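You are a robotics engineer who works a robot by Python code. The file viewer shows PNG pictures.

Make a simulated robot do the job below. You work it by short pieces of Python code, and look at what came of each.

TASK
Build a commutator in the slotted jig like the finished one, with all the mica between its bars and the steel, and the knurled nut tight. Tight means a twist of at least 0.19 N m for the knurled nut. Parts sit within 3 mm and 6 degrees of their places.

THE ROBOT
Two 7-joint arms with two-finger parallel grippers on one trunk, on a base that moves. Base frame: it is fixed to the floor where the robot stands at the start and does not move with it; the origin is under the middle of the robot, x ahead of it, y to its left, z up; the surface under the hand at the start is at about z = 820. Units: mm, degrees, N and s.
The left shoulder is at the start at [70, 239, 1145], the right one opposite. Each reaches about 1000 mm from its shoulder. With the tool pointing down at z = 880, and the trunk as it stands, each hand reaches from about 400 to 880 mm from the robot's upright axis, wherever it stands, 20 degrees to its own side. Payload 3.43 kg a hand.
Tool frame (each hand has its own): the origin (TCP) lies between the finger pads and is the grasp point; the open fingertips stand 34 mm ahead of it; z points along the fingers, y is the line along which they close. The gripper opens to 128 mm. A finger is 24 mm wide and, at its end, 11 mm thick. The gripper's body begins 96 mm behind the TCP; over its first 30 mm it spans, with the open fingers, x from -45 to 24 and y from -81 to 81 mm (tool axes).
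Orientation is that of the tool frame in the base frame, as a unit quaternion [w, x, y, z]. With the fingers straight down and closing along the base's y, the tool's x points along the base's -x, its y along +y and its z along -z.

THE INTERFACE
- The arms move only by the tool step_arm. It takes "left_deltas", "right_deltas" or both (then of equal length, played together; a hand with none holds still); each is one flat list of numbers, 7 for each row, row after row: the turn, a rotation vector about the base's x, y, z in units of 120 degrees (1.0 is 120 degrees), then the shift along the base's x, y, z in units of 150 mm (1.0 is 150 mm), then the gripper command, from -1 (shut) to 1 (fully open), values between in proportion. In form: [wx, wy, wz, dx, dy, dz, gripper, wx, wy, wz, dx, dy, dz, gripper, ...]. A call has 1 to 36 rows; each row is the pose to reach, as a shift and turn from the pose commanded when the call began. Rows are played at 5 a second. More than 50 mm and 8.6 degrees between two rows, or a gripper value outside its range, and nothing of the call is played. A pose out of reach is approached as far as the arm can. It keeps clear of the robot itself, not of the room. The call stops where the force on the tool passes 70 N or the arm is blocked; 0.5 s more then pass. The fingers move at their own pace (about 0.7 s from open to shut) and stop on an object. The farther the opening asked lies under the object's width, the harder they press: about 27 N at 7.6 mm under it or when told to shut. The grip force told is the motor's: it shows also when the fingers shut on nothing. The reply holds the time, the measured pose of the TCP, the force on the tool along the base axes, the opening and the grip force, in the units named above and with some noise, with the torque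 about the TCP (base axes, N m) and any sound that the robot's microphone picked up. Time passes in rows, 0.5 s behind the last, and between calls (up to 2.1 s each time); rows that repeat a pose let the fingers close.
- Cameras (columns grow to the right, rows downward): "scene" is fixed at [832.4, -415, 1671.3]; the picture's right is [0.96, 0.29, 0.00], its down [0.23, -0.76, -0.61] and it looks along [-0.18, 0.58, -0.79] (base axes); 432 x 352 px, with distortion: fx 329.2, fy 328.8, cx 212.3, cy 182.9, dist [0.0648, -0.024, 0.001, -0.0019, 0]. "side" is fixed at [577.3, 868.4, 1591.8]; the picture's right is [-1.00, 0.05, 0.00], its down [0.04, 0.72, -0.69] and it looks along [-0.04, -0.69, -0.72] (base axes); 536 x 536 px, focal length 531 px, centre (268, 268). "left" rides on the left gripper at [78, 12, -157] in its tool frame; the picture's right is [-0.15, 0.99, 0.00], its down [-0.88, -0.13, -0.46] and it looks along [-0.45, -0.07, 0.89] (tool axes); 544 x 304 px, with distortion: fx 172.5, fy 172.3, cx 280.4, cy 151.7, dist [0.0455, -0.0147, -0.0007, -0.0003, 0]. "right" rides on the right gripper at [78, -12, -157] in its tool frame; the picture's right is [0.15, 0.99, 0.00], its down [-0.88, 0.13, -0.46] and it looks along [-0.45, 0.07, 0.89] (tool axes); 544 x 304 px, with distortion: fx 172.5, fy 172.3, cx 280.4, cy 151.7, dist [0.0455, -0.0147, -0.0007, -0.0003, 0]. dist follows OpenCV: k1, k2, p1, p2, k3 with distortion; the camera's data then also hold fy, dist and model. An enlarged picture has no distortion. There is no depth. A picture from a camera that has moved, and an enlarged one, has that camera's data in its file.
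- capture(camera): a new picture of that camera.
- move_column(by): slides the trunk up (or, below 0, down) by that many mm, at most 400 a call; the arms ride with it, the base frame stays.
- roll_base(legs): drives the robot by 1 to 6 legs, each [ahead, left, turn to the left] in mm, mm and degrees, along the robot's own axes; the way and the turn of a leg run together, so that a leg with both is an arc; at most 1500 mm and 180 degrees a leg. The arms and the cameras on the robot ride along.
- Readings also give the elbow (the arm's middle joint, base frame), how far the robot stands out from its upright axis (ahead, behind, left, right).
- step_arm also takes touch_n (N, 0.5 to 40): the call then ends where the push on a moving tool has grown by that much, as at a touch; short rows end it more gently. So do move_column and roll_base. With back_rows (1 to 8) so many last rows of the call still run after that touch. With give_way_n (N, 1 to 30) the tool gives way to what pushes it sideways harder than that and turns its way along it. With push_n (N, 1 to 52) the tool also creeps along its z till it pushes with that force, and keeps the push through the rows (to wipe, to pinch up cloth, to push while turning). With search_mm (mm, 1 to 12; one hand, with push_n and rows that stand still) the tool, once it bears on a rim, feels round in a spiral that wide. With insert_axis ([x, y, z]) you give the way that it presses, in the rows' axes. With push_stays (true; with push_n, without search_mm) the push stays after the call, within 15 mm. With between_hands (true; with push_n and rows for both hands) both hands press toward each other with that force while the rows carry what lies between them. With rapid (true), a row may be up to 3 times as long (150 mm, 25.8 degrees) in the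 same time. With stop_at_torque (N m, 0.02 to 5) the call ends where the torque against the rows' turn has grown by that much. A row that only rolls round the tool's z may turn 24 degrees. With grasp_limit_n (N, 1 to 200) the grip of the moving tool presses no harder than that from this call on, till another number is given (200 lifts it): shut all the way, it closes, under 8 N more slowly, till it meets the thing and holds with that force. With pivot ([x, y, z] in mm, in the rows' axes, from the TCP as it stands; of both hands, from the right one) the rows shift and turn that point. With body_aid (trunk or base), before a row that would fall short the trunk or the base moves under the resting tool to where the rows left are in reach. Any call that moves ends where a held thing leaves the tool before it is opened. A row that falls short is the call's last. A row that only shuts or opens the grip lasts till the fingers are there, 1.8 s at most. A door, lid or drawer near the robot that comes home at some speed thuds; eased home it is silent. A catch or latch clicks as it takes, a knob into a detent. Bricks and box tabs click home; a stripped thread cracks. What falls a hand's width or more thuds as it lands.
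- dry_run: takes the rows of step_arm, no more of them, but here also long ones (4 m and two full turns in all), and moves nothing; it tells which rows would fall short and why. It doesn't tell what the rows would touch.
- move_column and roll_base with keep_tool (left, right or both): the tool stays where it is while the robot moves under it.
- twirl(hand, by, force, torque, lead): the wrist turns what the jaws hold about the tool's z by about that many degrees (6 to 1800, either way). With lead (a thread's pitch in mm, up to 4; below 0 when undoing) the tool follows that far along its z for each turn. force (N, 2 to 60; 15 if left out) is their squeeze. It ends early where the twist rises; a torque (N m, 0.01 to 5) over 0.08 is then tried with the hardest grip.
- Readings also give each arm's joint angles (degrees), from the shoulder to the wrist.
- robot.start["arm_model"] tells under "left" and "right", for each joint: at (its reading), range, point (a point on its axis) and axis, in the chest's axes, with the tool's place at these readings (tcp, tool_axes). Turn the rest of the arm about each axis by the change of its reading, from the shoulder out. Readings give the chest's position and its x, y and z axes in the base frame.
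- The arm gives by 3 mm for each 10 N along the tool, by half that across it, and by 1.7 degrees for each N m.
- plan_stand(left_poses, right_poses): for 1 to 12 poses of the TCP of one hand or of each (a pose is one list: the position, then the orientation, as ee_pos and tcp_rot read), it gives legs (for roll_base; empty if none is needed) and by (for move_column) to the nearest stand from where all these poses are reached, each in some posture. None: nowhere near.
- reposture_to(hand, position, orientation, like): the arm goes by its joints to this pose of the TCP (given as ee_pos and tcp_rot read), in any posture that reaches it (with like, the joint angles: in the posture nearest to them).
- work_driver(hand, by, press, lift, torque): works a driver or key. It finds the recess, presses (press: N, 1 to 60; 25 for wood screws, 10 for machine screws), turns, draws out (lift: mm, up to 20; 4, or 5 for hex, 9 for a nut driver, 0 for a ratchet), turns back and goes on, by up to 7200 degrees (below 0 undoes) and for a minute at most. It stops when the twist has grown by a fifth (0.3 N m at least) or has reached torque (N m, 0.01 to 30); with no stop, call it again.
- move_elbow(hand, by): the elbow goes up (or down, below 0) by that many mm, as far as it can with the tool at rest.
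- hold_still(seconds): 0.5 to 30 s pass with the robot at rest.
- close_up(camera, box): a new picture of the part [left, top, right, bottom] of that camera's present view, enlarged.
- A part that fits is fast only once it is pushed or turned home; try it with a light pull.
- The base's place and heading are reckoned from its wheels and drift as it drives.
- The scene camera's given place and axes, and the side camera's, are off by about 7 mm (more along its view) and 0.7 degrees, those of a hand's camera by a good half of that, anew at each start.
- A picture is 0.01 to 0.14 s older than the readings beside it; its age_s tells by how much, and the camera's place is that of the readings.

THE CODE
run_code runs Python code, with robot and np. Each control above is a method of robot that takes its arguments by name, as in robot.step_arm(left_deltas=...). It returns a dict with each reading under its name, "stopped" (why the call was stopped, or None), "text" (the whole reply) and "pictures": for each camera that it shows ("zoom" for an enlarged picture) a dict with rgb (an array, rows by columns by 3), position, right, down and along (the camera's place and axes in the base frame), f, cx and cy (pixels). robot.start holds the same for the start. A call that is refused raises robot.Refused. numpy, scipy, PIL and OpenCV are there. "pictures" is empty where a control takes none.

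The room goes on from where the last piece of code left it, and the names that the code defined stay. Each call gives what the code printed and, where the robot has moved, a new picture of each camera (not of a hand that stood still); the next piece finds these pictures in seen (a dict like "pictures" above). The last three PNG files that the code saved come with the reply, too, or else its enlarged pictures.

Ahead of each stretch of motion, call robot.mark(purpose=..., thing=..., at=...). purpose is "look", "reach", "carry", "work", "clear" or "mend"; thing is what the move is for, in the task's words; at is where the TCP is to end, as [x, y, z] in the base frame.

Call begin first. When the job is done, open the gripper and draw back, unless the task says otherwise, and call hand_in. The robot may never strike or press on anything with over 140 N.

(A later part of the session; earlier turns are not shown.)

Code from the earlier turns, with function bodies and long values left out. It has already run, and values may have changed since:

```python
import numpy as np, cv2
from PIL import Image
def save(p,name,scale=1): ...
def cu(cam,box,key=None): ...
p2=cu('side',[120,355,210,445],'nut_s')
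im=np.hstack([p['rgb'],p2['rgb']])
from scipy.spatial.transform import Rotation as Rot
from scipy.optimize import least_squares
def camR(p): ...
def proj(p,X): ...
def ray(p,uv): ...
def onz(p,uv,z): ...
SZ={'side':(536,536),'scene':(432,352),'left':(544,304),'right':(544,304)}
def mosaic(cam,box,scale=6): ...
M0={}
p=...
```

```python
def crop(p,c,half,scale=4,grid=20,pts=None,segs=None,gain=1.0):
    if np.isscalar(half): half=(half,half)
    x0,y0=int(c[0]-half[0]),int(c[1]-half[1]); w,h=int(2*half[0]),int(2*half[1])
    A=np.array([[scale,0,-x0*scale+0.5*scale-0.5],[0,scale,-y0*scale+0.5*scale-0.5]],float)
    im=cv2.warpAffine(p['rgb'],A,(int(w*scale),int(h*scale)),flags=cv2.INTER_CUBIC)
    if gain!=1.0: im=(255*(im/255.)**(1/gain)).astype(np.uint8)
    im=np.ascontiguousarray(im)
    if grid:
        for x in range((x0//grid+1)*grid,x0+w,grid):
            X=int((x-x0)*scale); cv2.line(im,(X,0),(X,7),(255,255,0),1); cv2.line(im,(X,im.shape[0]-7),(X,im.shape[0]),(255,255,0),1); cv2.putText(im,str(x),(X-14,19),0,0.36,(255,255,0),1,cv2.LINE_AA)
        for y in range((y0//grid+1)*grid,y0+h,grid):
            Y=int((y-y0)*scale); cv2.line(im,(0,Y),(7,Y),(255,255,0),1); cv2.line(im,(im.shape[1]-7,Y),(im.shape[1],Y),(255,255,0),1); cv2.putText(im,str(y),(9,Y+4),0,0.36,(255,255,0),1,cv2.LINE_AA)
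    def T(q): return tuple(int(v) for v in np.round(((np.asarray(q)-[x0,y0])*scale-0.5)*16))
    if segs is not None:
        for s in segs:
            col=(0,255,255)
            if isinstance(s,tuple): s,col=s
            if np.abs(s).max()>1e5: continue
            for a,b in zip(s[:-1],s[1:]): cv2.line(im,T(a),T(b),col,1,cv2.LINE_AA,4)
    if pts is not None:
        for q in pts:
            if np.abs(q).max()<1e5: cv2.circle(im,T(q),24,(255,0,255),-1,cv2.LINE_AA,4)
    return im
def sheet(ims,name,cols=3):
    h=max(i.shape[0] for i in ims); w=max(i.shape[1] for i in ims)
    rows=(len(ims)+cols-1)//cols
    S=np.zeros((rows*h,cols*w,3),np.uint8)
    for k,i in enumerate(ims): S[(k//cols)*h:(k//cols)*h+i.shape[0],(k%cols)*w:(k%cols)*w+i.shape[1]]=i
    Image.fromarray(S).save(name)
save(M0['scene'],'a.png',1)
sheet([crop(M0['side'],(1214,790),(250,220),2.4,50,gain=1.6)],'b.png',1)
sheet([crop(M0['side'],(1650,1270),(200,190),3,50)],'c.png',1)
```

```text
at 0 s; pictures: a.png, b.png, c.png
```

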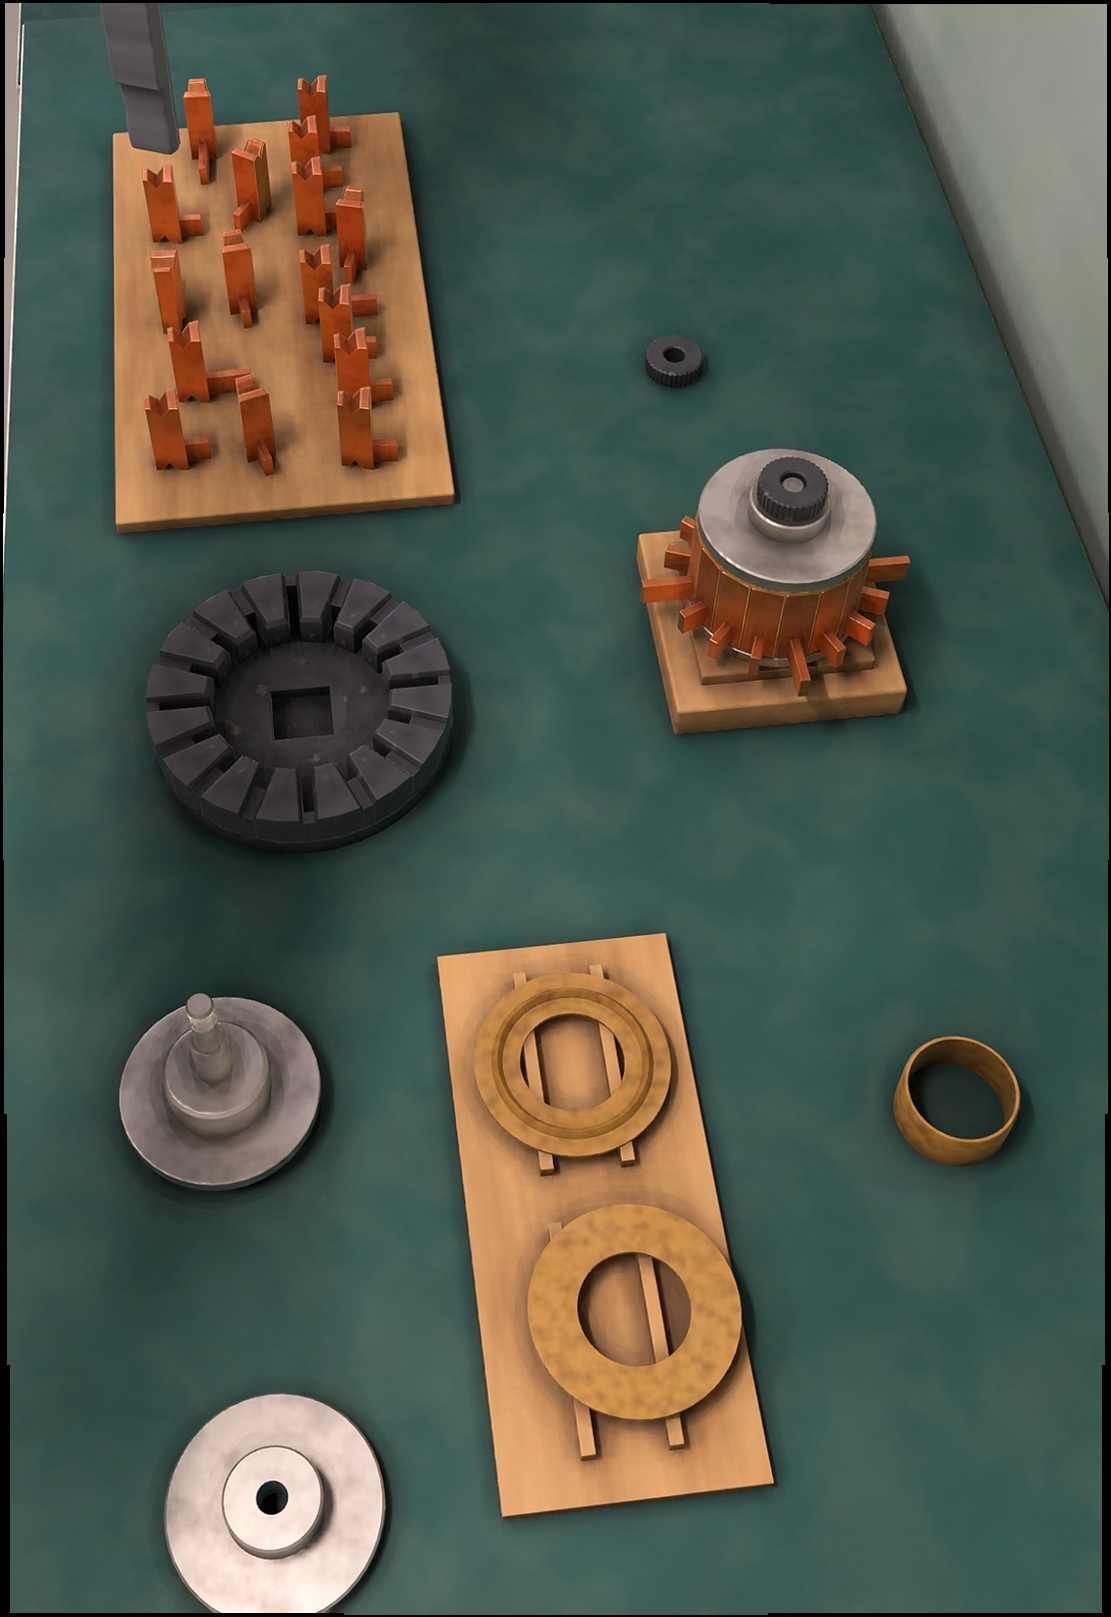

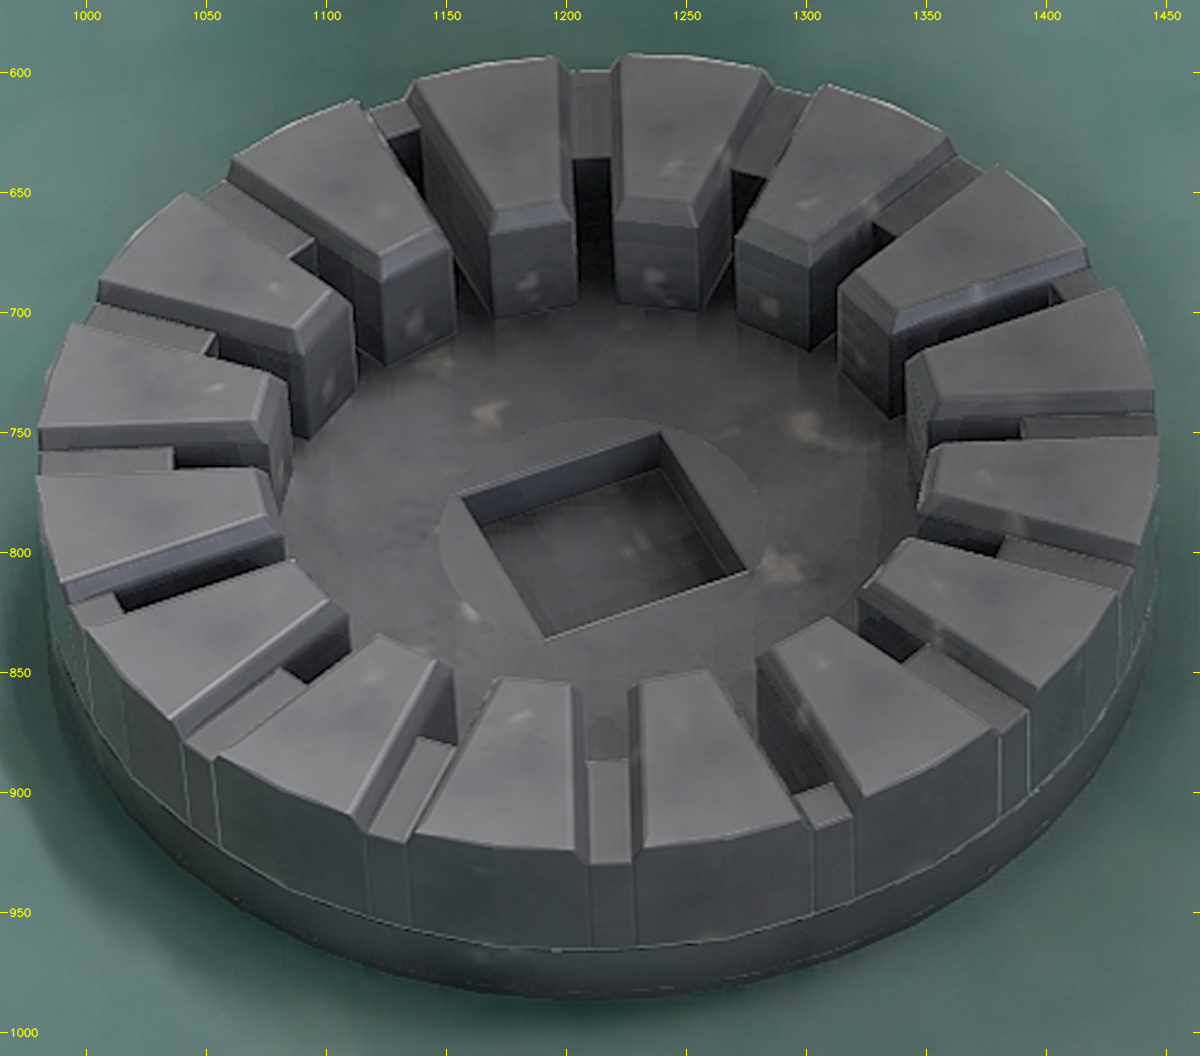

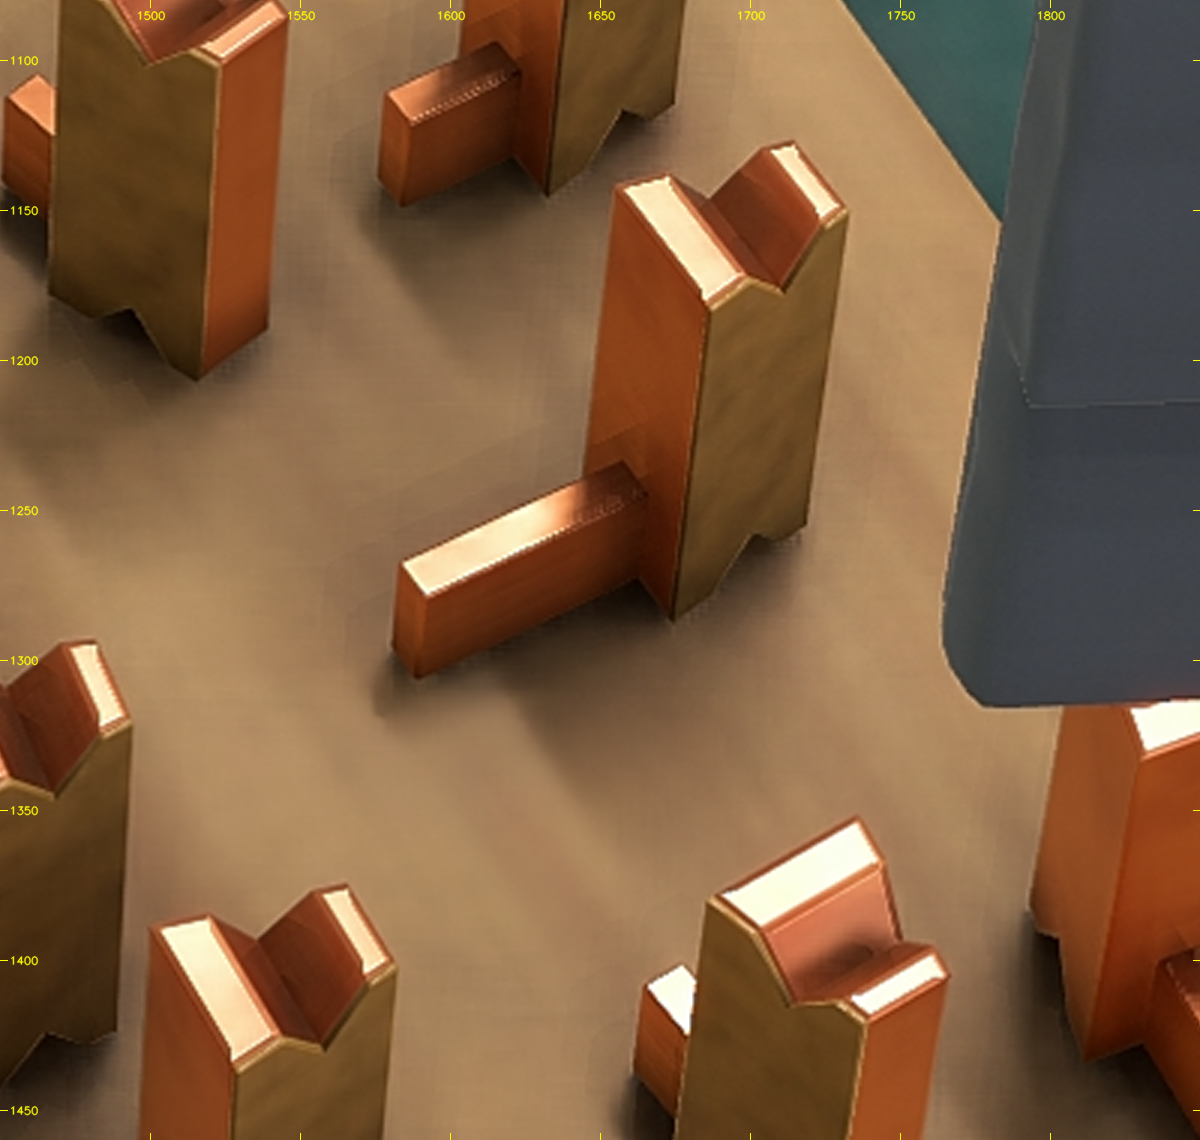

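```python
CAL={k:np.zeros(6) for k in ('side','scene','left','right')}  # rot (rad, cam frame), pos (mm, cam frame)
def corr(p,c=None):
    c=CAL[p['cam']] if c is None else c
    R=camR(p); R2=Rot.from_rotvec(c[:3]).as_matrix().T@R
    q=dict(p); q['position']=p['position']+c[3:]@R; q['right'],q['down'],q['along']=R2; return q
s6=lambda a,b:(a/0.6,b/0.6)
OBS={'A':{'side':(1114,1194),'scene':(454,495),'left':s6(703,627)},
'B':{'scene':(116,524),'right':s6(688,172),'left':s6(521,405)},
'C':{'side':(2316,1908),'scene':(113,133),'right':s6(1262,38),'left':s6(1055,41)},
'D':{'side':(1666,2242),'scene':(399,113),'right':s6(1170,303),'left':s6(1171,383)},
'E':{'side':(912,588),'scene':(438,956),'right':s6(342,424)},
'F':{'side':(618,674),'scene':(666,933)},
'G':{'side':(440,286),'scene':(773,1481)},
'H':{'side':(706,218),'scene':(502,1515)},
'stud':{'side':(1105.7,210.6),'scene':(200,1004),'right':s6(193,413),'left':s6(107,776)},
'cap':{'side':(920,150),'scene':(272,1497),'left':s6(92,792)},
'nut':{'side':(754,1614),'scene':(674,354),'left':s6(907,709)},
'fin':{'side':(432,852),'scene':(792,483)},
'p+-':{'side':(1156.1,777.1),'scene':(333,733),'right':s6(487,355)},
'p--':{'side':(1239.4,750),'scene':(275,739),'right':s6(481,323)},
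'p-+':{'side':(1276.1,808.3),'scene':(271,690),'right':s6(520,315)},
'p++':{'side':(1191.5,835.8),'scene':(329,686),'right':s6(526,347)},
}
names=list(OBS); cams=list(CAL)
X0=np.array([onz(M0[list(OBS[n])[0]],list(OBS[n].values())[0],830) for n in names])
def res(x):
    c=x[:24].reshape(4,6); X=x[24:].reshape(-1,3); r=[]
    V={k:corr(M0[k],c[i]) for i,k in enumerate(cams)}
    for j,n in enumerate(names):
        for k,uv in OBS[n].items(): r+=list((proj(V[k],X[j])-uv)/1.5)
    for i,k in enumerate(cams):
        s=1 if i<2 else 0.55
        r+=list(c[i,:3]/(np.radians(0.45)*s))+list(c[i,3:]/(np.array([4,4,6])*s))
    return np.array(r)
so=least_squares(res,np.r_[np.zeros(24),X0.ravel()],loss='soft_l1',x_scale='jac')
c=so.x[:24].reshape(4,6); X=so.x[24:].reshape(-1,3)
np.set_printoptions(precision=2,suppress=True,linewidth=160)
for i,k in enumerate(cams): CAL[k]=c[i].copy(); print(k,np.degrees(c[i,:3]),c[i,3:])
for j,n in enumerate(names): print(n,X[j],{k:np.round(proj(corr(M0[k]),X[j])-uv,1).tolist() for k,uv in OBS[n].items()})
```

```text
side [-0.16 -0.13 -0.27] [-1.08 -3.46 -5.19]
scene [0.11 0.67 0.52] [2.07 0.48 3.22]
left [ 0.06 -0.15 -0.15] [-0.59 -1.49 -0.14]
right [-0.19 -0.15  0.04] [0.29 0.38 0.52]
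A [625.95 288.42 834.45] {'side': [-0.7, -0.3], 'scene': [0.2, -0.7], 'left': [-0.1, -1.9]}
B [452.73 215.76 833.79] {'scene': [1.2, -0.9], 'right': [-0.6, 0.4], 'left': [-0.3, -1.1]}
C [323.36 526.33 835.62] {'side': [1.4, 0.1], 'scene': [2.1, 0.1], 'right': [0.5, -0.6], 'left': [-0.6, 1.6]}
D [495.24 599.37 835.67] {'side': [-0.1, -0.3], 'scene': [-0.8, -0.3], 'right': [-1.2, 0.2], 'left': [1.6, -0.3]}
E [699.98  11.25 830.57] {'side': [1.1, 0.7], 'scene': [0.1, 0.2], 'right': [-0.5, 2.4]}
F [800.35  52.77 832.16] {'side': [-0.7, 0.1], 'scene': [-1.0, -0.0]}
G [ 896.41 -175.85  831.56] {'side': [0.2, -0.0], 'scene': [0.2, -0.0]}
H [ 795.66 -218.4   830.56] {'side': [0.1, -0.0], 'scene': [0.1, 0.0]}
stud [626.64 -84.32 922.86] {'side': [-0.3, 2.0], 'scene': [0.4, -0.2], 'right': [-0.0, -2.3], 'left': [-0.9, 2.1]}
cap [ 708.28 -240.97  846.22] {'side': [0.3, -2.0], 'scene': [0.2, -0.0], 'left': [0.8, -0.5]}
nut [720.33 427.21 838.97] {'side': [-0.3, -0.1], 'scene': [-0.4, -0.0], 'left': [0.2, -0.3]}
fin [810.18 246.63 948.05] {'side': [0.3, -0.0], 'scene': [0.6, -0.0]}
p+- [612.72 114.71 835.  ] {'side': [0.4, 0.1], 'scene': [-0.3, 1.2], 'right': [0.7, 1.1]}
p-- [584.88 103.55 835.35] {'side': [-0.7, 0.3], 'scene': [-1.3, -0.6], 'right': [-0.3, -0.0]}
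p-+ [573.31 131.32 835.45] {'side': [-1.1, -0.5], 'scene': [-0.3, 0.5], 'right': [1.3, -1.1]}
p++ [601.16 142.45 834.93] {'side': [0.2, 0.1], 'scene': [-0.3, 0.7], 'right': [0.4, 0.7]}
at 0 s; pictures: none, as the robot has not moved
```

```python
from scipy.ndimage import map_coordinates, gaussian_filter
def Rz(a): a=np.radians(a); c,s=np.cos(a),np.sin(a); return np.array([[c,-s,0],[s,c,0],[0,0,1.]])
def circ(c,r,z,n=72,a0=0,a1=360):
    a=np.radians(np.linspace(a0,a1,n,endpoint=False)+(a1-a0)/n/2)
    P=np.stack([c[0]+r*np.cos(a),c[1]+r*np.sin(a),np.full(n,z,float)],1); T=np.stack([-np.sin(a),np.cos(a),0*a],1); return P,T
def seg(a,b,n=6,m=0.12):
    a=np.asarray(a,float); b=np.asarray(b,float); t=np.linspace(m,1-m,n)[:,None]; d=b-a
    return a+t*d,np.tile(d/np.linalg.norm(d),(n,1))
def silh(c,r,z0,z1,campos,n=6):
    d=campos[:2]-np.asarray(c[:2]); D=np.linalg.norm(d); a=np.arctan2(d[1],d[0]); b=np.arccos(min(1,r/D)); out=[]
    for s in (1,-1):
        q=np.asarray(c[:2])+r*np.array([np.cos(a+s*b),np.sin(a+s*b)]); out.append(seg([*q,z0],[*q,z1],n))
    return out
def cat(L): return np.vstack([l[0] for l in L]),np.vstack([l[1] for l in L])
def prism(poly,z0,z1):
    poly=np.asarray(poly,float); cen=poly.mean(0); N=[];d=[]
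    for a,b in zip(poly,np.roll(poly,-1,0)):
        n=np.array([b[1]-a[1],a[0]-b[0]]); n/=np.linalg.norm(n)
        if n@(a-cen)<0: n=-n
        N.append([*n,0]); d.append(n@a)
    N+=[[0,0,1],[0,0,-1]]; d+=[z1,-z0]
    return np.array(N,float),np.array(d,float)
def cyl(c,r,z0,z1,n=40):
    a=np.linspace(0,2*np.pi,n,endpoint=False); return prism(np.stack([c[0]+r*np.cos(a),c[1]+r*np.sin(a)],1),z0,z1)
def xf(sol,R,t):
    N=sol[0]@R.T; return N,sol[1]+N@t
def hidden(P,campos,solids,eps=0.25):
    h=np.zeros(len(P),bool); D=campos-P
    for N,d in solids:
        num=(d-eps)-P@N.T; den=D@N.T
        with np.errstate(all='ignore'): t=num/den
        lo=np.where(den<0,t,-np.inf).max(1); hi=np.where(den>0,t,np.inf).min(1)
        par=((den==0)&(num<0)).any(1)
        h|=(np.maximum(lo,0)<np.minimum(hi,1))&~par
    return h
def prep(p,sig=0.9):
    if 'g' not in p:
        g=np.sqrt(p['rgb'].astype(np.float32)/255.)*255
        p['g']=cv2.GaussianBlur(g,(0,0),sig)
    return p['g']
def search(p,uv,nrm,w,thr=2.0):
    g=prep(p); s=np.arange(-w-1,w+1.01,0.5); tn=np.stack([-nrm[:,1],nrm[:,0]],1); acc=0
    for o in (-1.5,0,1.5):
        q=uv[:,None]+s[None,:,None]*nrm[:,None]+o*tn[:,None]-0.5
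        acc=acc+cv2.remap(g,q[...,0].astype(np.float32),q[...,1].astype(np.float32),cv2.INTER_LINEAR)
    acc/=3
    G=np.linalg.norm(acc[:,2:]-acc[:,:-2],axis=2); s=s[1:-1]
    pk=(G[:,1:-1]>=G[:,:-2])&(G[:,1:-1]>=G[:,2:])
    sc=np.where(pk,np.minimum(G[:,1:-1],12)**0.7*np.exp(-0.5*(s[1:-1]/(0.7*w))**2)+1e-3*G[:,1:-1],0); i=sc.argmax(1)+1; k=np.arange(len(uv))
    a,b,c=G[k,i-1],G[k,i],G[k,i+1]; off=s[i]+0.5*0.5*(a-c)/np.minimum(a-2*b+c,-1e-6)
    H,W=g.shape[:2]
    ok=(b>thr)&(sc.max(1)>0)&(uv[:,0]>12)&(uv[:,1]>12)&(uv[:,0]<W-12)&(uv[:,1]<H-12)
    return uv+off[:,None]*nrm,ok
def match(p,P,T,solids,w,thr=2.0):
    uv=proj(p,P); t=proj(p,P+0.05*T)-uv; t/=np.linalg.norm(t,axis=1,keepdims=True)+1e-12; n=np.stack([-t[:,1],t[:,0]],1)
    q,ok=search(p,uv,n,w,thr); ok&=~hidden(P,p['position'],solids); ok&=((P-p['position'])@p['along']>20)
    if 'mask' in p:
        H,W=p['mask'].shape; ok&=~p['mask'][np.clip(uv[:,1].astype(int),0,H-1),np.clip(uv[:,0].astype(int),0,W-1)]
    return q,n,ok
def fit(model,x0,views,ws=(8,5,3,2),free=None,prior=None,extra=(),verbose=True,thr=2.0):
    # model(x(dict),campos)->P,T,solids
    x=dict(x0); free=list(x) if free is None else free
    for w in ws:
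        ms=[]
        for p in views:
            P,T,S=model(x,p['position'],True); ms.append(match(p,P,T,list(S)+list(extra),w,thr))
        def r(v):
            y=dict(x); y.update(zip(free,v)); o=[]
            for p,(q,n,ok) in zip(views,ms):
                P=model(y,p['position'],False)[0]; o.append(((proj(p,P[ok])-q[ok])*n[ok]).sum(1))
            o.append([(y[k]-x0[k])/(prior or {}).get(k,10.) for k in free])
            return np.concatenate(o)
        so=least_squares(r,[x[k] for k in free],loss='cauchy',f_scale=max(0.6,w/3),x_scale='jac',max_nfev=30)
        x.update(zip(free,so.x))
    if verbose: print({k:round(float(x[k]),2) for k in free},'n',[int(m[2].sum()) for m in ms],'med',round(float(np.median(np.abs(so.fun))),2))
    return x
def show(model,x,p,scale=3,half=None,gain=1.0,extra=(),cen=None,size=None):
    P,T,S=model(x,p['position'],True); v=~hidden(P,p['position'],list(S)+list(extra)); uv=proj(p,P)
    c=(uv.min(0)+uv.max(0))/2 if cen is None else cen; h=(uv.max(0)-uv.min(0))/2+14 if half is None else half
    if size: scale=size/2/np.max(h)
    d=proj(p,P+0.05*T)-uv; d/=np.linalg.norm(d,axis=1,keepdims=True)+1e-12
    return crop(p,c,h,scale,0,segs=[np.array([a-b*2.5/scale,a+b*2.5/scale]) for a,b in zip(uv[v],d[v])],gain=gain)
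def addmask(p,polys):
    m=np.zeros(p['rgb'].shape[:2],np.uint8)
    for q in polys: cv2.fillPoly(m,[np.array(q,np.int32)],1)
    p['mask']=m>0
for p in M0.values(): prep(p)
addmask(M0['right'],[np.array([(170,172),(200,178),(200,255),(55,445),(0,445),(0,250)])/0.6,np.array([(596,234),(630,238),(960,574),(700,574),(605,375),(578,300)])/0.6,np.array([(0,435),(900,530),(960,574),(0,574)])/0.6,np.array([(1080,360),(1120,312),(1321,385),(1321,520)])/0.6])
addmask(M0['left'],[np.array([(590,480),(615,483),(634,550),(510,775),(290,790),(440,600),(505,550)])/0.6,np.array([(1008,422),(1060,425),(1233,530),(1233,700),(1150,700),(1008,505)])/0.6,np.array([(220,852),(280,775),(1233,680),(1233,852)])/0.6])
addmask(M0['side'],[np.array([(900,450),(990,450),(945,662),(878,662)])*2])
addmask(M0['scene'],[[(95,0),(170,0),(185,158),(125,158)]])
V=lambda *ks:[corr(M0[k]) for k in ks]
def m_hub(x,cp,sol=True):
    c=(x['x'],x['y']); z=x['z']
    L=[circ(c,x['rf']-0.3,z),circ(c,x['rf'],z-x['tf']),circ(c,x['rb'],z,48),circ(c,x['rb']-1.0,z+x['hb'],48),circ(c,x['r1'],z+x['hb'],20),circ(c,x['r1'],z+x['h1'],20),circ(c,x['r2']-1,z+x['h2'],20)]
    L+=silh(c,x['rb'],z,z+x['hb'],cp)+silh(c,x['r1'],z+x['hb'],z+x['h1'],cp)+silh(c,x['r2'],z+x['h1'],z+x['h2']-14,cp)
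    S=[cyl(c,x['rf'],z-x['tf'],z),cyl(c,x['rb'],z,z+x['hb']),cyl(c,x['r1'],z,z+x['h1']),cyl(c,x['r2'],z,z+x['h2'])] if sol else []
    return (*cat(L),S)
hub=dict(x=626.6,y=-84.3,z=839,rf=45,tf=6,rb=23,hb=23,r1=8,h1=52,r2=6,h2=84)
sheet([show(m_hub,hub,p,size=600) for p in V('side','scene','right','left')],'a.png',2)
```

```text
at 0 s; pictures: a.png
```

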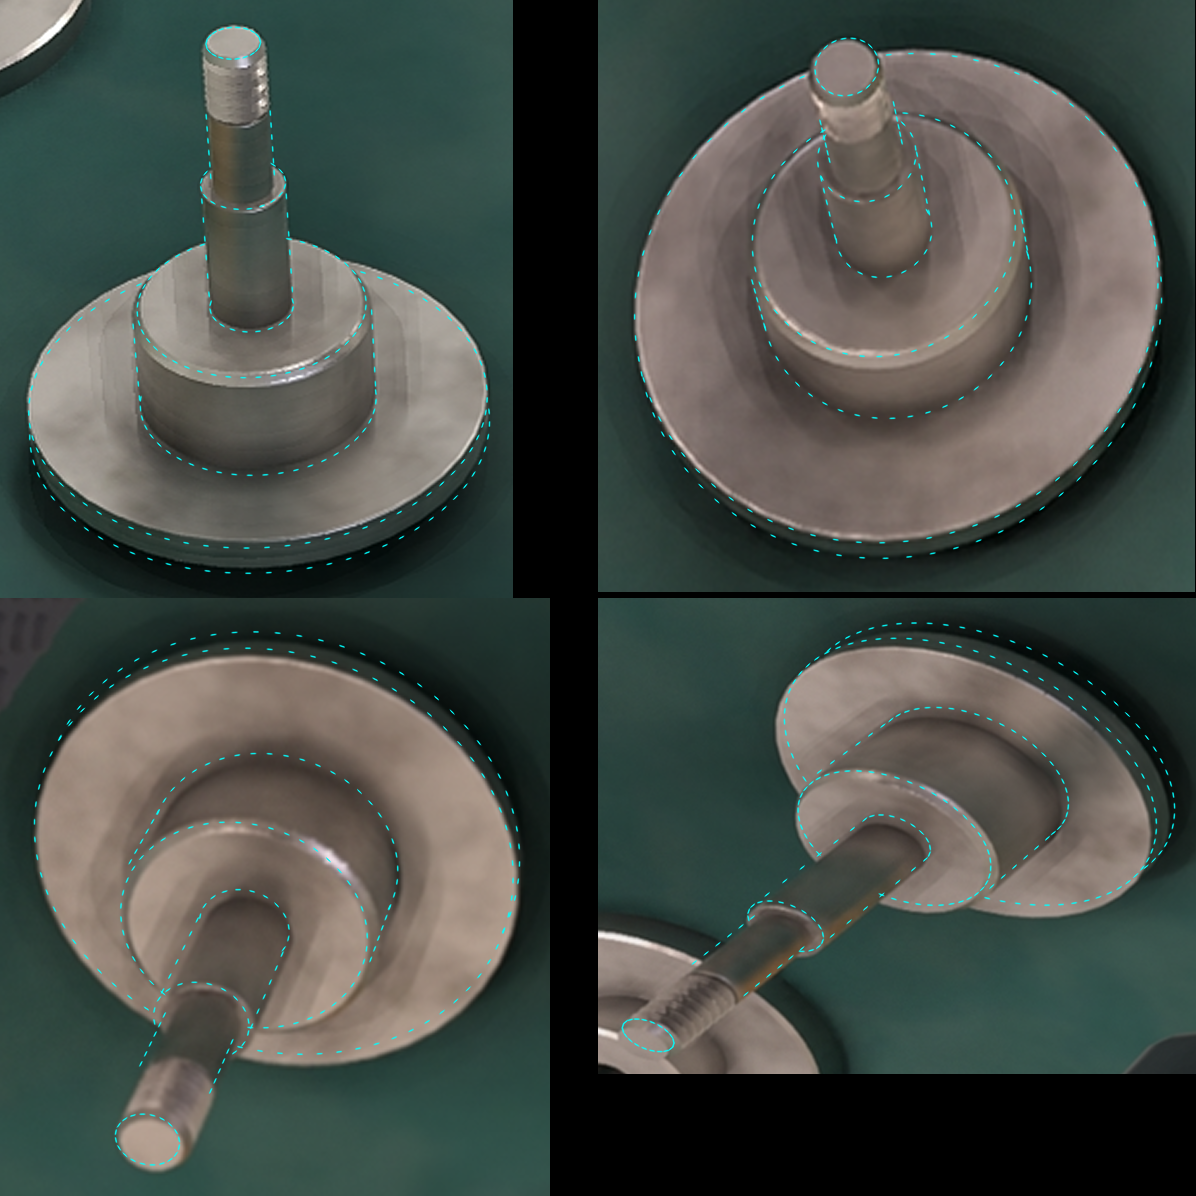

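```python
hub.update(z=841,hb=22,h1=50,h2=82)
hub=fit(m_hub,hub,V('side','scene','right','left'),ws=(5,3,2))
def tri(obs):
    A=0;b=0
    for k,uv in obs.items():
        p=corr(M0[k]); d=ray(p,uv); M=np.eye(3)-np.outer(d,d); A=A+M; b=b+M@p['position']
    return np.linalg.solve(A,b)
print('ring1',tri({'side':(710,504),'scene':(573,1061)}),'ring2',tri({'side':(596,327),'scene':(635,1309)}),'sleeve',tri({'side':(218,554),'scene':(963,1090)}))
def m_jig(x,cp,sol=True):
    c=np.array([x['x'],x['y']]); z=x['z']; zt=z+x['h']; L=[];S=[]
    R=Rz(x['a']); h=x['sq']/2; C=[np.r_[c,z]+R@[sx*h,sy*h,0] for sx,sy in((1,1),(-1,1),(-1,-1),(1,-1))]
    for i in range(4): L.append(seg(C[i],C[(i+1)%4],10))
    ro,ri,w,ch,cz=x['ro'],x['ri'],x['w']/2,x['ch'],x['cz']; O=np.r_[c,0]
    for k in range(16):
        a=x['a']+22.5*k; R=Rz(a); rs=x['rl'] if k%4==0 else x['rs']
        L.append(circ(c,ro,zt,3,a+5,a+17.5))
        for s in(1,-1):
            L.append(seg(O+R@[ri+ch+1,s*(w+ch),zt],O+R@[ro-1,s*(w+ch),zt],4))
            L.append(seg(O+R@[ri+1,s*w,zt-cz],O+R@[rs,s*w,zt-cz],3))
        L.append(seg(O+R@[rs,-w,zt-cz],O+R@[rs,w,zt-cz],2,0.35))
        L.append(circ(c,ri,z,3,a+6,a+16.5)); L.append(circ(c,ri+ch,zt,2,a+8,a+14.5))
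        if sol:
            R2=Rz(a+22.5); poly=[(O+R@[ri,w,0])[:2],(O+R@[ro,w,0])[:2],(O+R2@[ro,-w,0])[:2],(O+R2@[ri,-w,0])[:2]]
            S.append(prism(poly,z,zt-cz))
            poly=[(O+R@[ri+ch,w+ch,0])[:2],(O+R@[ro,w+ch,0])[:2],(O+R2@[ro,-w-ch,0])[:2],(O+R2@[ri+ch,-w-ch,0])[:2]]
            S.append(prism(poly,z,zt))
    return (*cat(L),S)
jig=dict(x=593.0,y=123.0,z=835.2,h=19,a=22.2,sq=30.1,ro=76,ri=45.5,w=5.8,ch=2,cz=3,rs=58,rl=70)
sheet([show(m_jig,jig,p,size=800,gain=1.6) for p in V('side','scene','right')],'a.png',2)
```

```text
{'x': 626.68, 'y': -83.24, 'z': 841.8, 'rf': 45.04, 'tf': 5.72, 'rb': 22.98, 'hb': 22.27, 'r1': 8.0, 'h1': 50.02, 'r2': 5.89, 'h2': 82.37} n [248, 225, 237, 220] med 0.66
ring1 [774.9  -27.16 840.42] ring2 [ 827.45 -129.19  844.5 ] sleeve [944.01   3.41 850.08]
at 0 s; pictures: a.png
```

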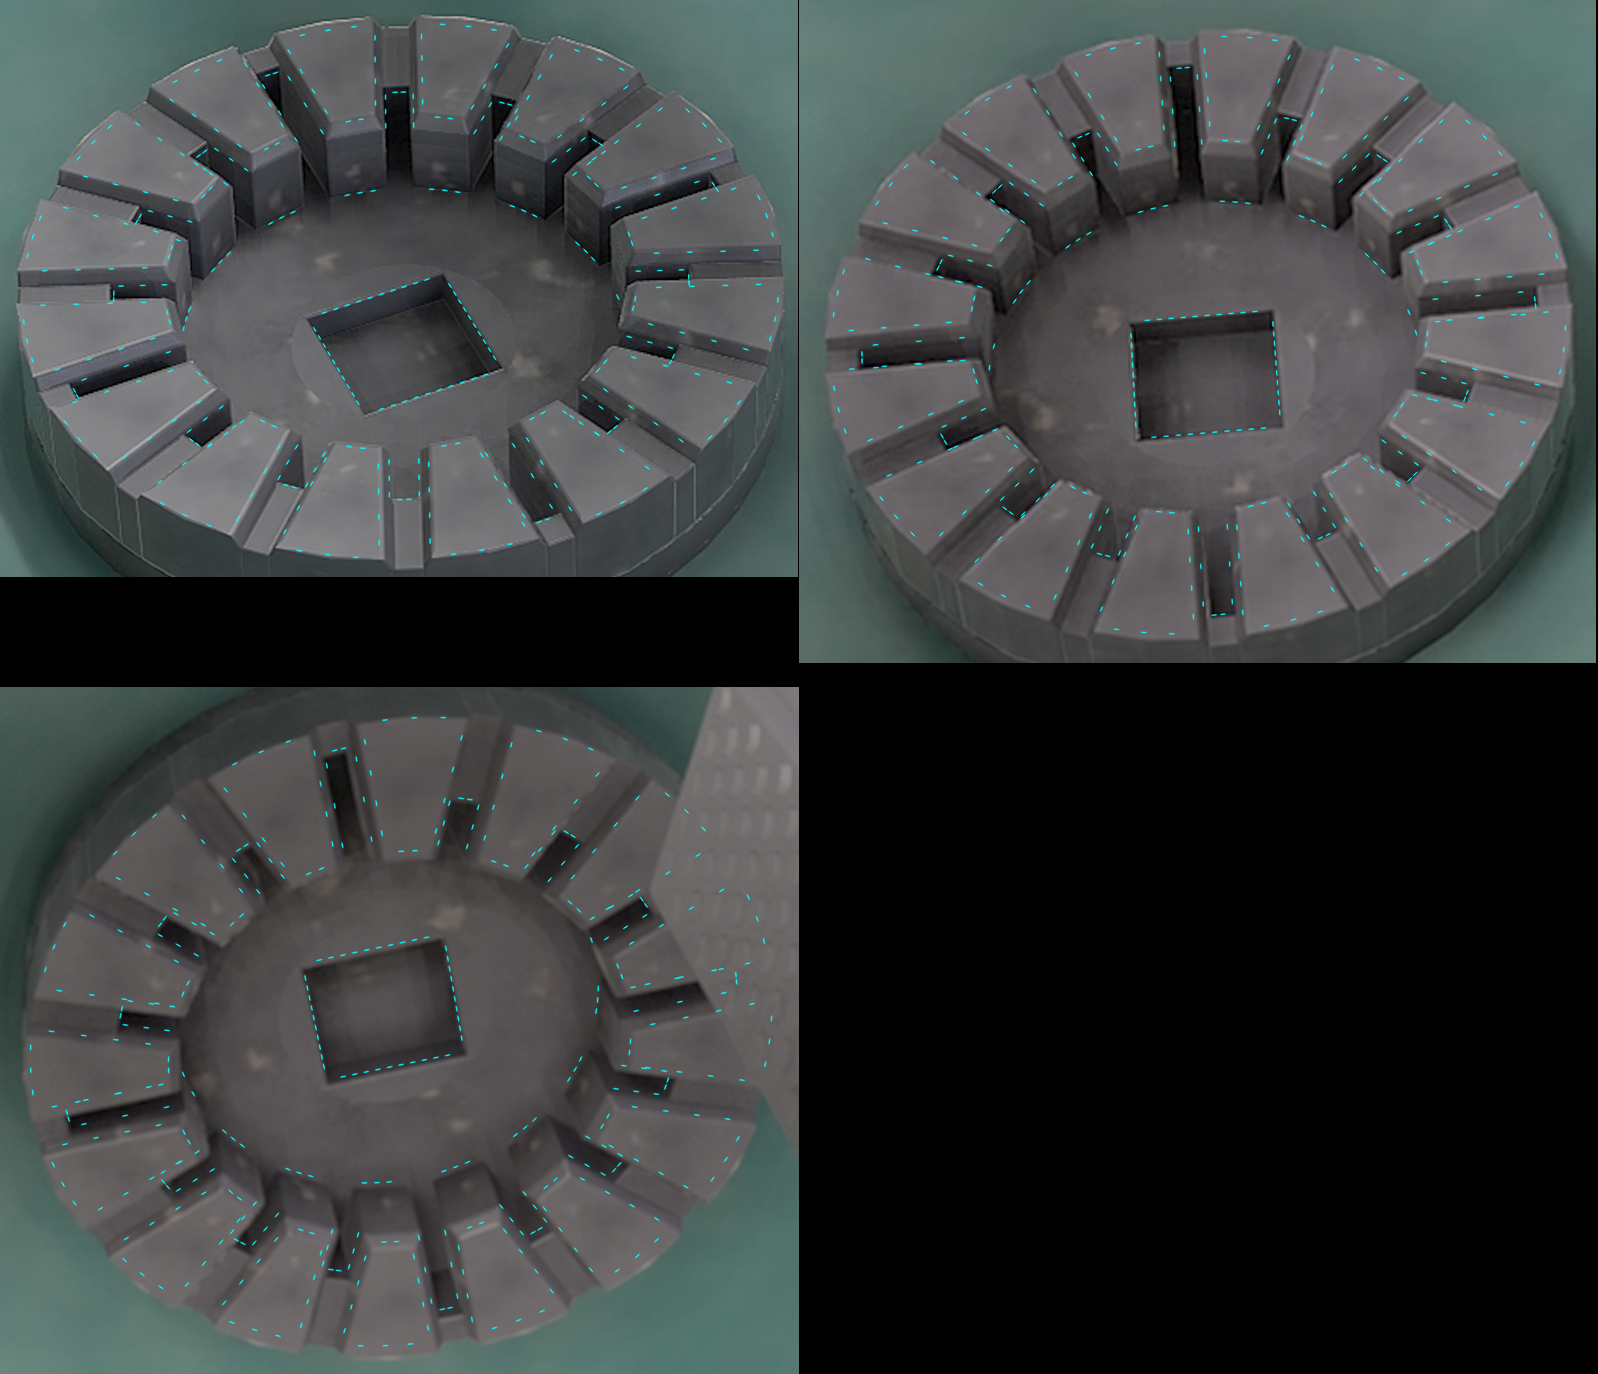

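```python
jig.update(h=20,ro=77,ch=1.8)
jig=fit(m_jig,jig,V('side','scene','right'),ws=(4,3,2))
def m_ring1(x,cp,sol=True):
    c=(x['x'],x['y']); z=x['z']
    L=[circ(c,x['ro'],z),circ(c,x['ro'],z-x['t']),circ(c,x['ri'],z),circ(c,x['rv'],z+x['hv']),circ(c,x['rv']+x['wv'],z),circ(c,x['rv']-x['wv'],z)]
    P,T=cat(L)
    S=[]
    if sol:
        # hide the far lower edge
        S=[cyl(c,x['ro'],z-x['t'],z-0.1)]
    return P,T,S
def m_ring2(x,cp,sol=True):
    c=(x['x'],x['y']); z=x['z']
    return (*cat([circ(c,x['ro'],z),circ(c,x['ro'],z-x['t']),circ(c,x['ri'],z)]),[cyl(c,x['ro'],z-x['t'],z-0.1)] if sol else [])
def m_slv(x,cp,sol=True):
    c=(x['x'],x['y']); z=x['z']
    L=[circ(c,x['ro'],z),circ(c,x['ri'],z),circ(c,x['ro'],z-x['h'])]+silh(c,x['ro'],z-x['h'],z,cp)
    return (*cat(L),[cyl(c,x['ro'],z-x['h'],z)] if sol else [])
def m_cap(x,cp,sol=True):
    c=(x['x'],x['y']); z=x['z']
    L=[circ(c,x['rf']-0.5,z),circ(c,x['rf'],z-x['tf']),circ(c,x['rb'],z,48),circ(c,x['rb']-0.8,z+x['hb'],48),circ(c,x['rh'],z+x['hb'],24)]+silh(c,x['rb'],z,z+x['hb'],cp)
    return (*cat(L),[cyl(c,x['rf'],z-x['tf'],z),cyl(c,x['rb'],z,z+x['hb'])] if sol else [])
def m_nut(x,cp,sol=True):
    c=(x['x'],x['y']); z=x['z']
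    L=[circ(c,x['r']-0.5,z,48),circ(c,x['r']-0.3,z-x['h'],48),circ(c,x['rh'],z,24)]+silh(c,x['r'],z-x['h'],z,cp)
    return (*cat(L),[cyl(c,x['r'],z-x['h'],z)] if sol else [])
ring1=fit(m_ring1,dict(x=774.9,y=-27.2,z=840.4,ro=45,t=2,ri=23.6,rv=34,hv=3.5,wv=3),V('side','scene'),ws=(6,4,2))
ring2=fit(m_ring2,dict(x=827.4,y=-129.2,z=844.5,ro=45,t=2,ri=23.6),V('side','scene'),ws=(6,4,2))
slv=fit(m_slv,dict(x=944,y=3.4,z=850,ro=25.5,ri=24,h=24),V('side','scene'),ws=(6,4,2))
cap=fit(m_cap,dict(x=708.3,y=-241,z=834,rf=45,tf=8,rb=20,hb=12,rh=6.5),V('side','scene','left'),ws=(6,4,2))
nut=fit(m_nut,dict(x=720.3,y=427.2,z=839,r=16,h=12,rh=6.8),V('side','scene','left'),ws=(5,3,2))
ims=[]
for m,x in((m_ring1,ring1),(m_ring2,ring2),(m_slv,slv)): ims+=[show(m,x,p,size=600) for p in V('side','scene')]
sheet(ims,'a.png',2)
ims=[]
for m,x in((m_cap,cap),(m_nut,nut)): ims+=[show(m,x,p,size=500) for p in V('side','scene','left')]
sheet(ims,'b.png',3)
sheet([crop(M0['side'],(490,1050),(260,270),2.4,50,gain=1.2)],'c.png',1)
```

```text
{'x': 593.22, 'y': 122.99, 'z': 835.15, 'h': 20.17, 'a': 22.74, 'sq': 30.29, 'ro': 77.35, 'ri': 45.69, 'w': 5.74, 'ch': 1.63, 'cz': 2.85, 'rs': 58.53, 'rl': 70.55} n [371, 393, 357] med 0.58
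{'x': 774.97, 'y': -27.81, 'z': 841.17, 'ro': 44.31, 't': 1.9, 'ri': 23.61, 'rv': 34.08, 'hv': 3.07, 'wv': 2.6} n [397, 404] med 0.29
{'x': 827.24, 'y': -128.81, 'z': 844.1, 'ro': 44.32, 't': 1.91, 'ri': 23.59} n [177, 192] med 0.28
{'x': 943.84, 'y': 3.93, 'z': 850.53, 'ro': 25.22, 'ri': 23.8, 'h': 25.44} n [181, 193] med 0.5
{'x': 708.12, 'y': -241.03, 'z': 832.85, 'rf': 43.54, 'tf': 8.18, 'rb': 19.75, 'hb': 12.08, 'rh': 6.18} n [209, 180, 156] med 0.44
{'x': 720.66, 'y': 427.5, 'z': 837.93, 'r': 16.23, 'h': 10.26, 'rh': 6.19} n [93, 105, 72] med 0.72
at 0 s; pictures: a.png, b.png, c.png
```

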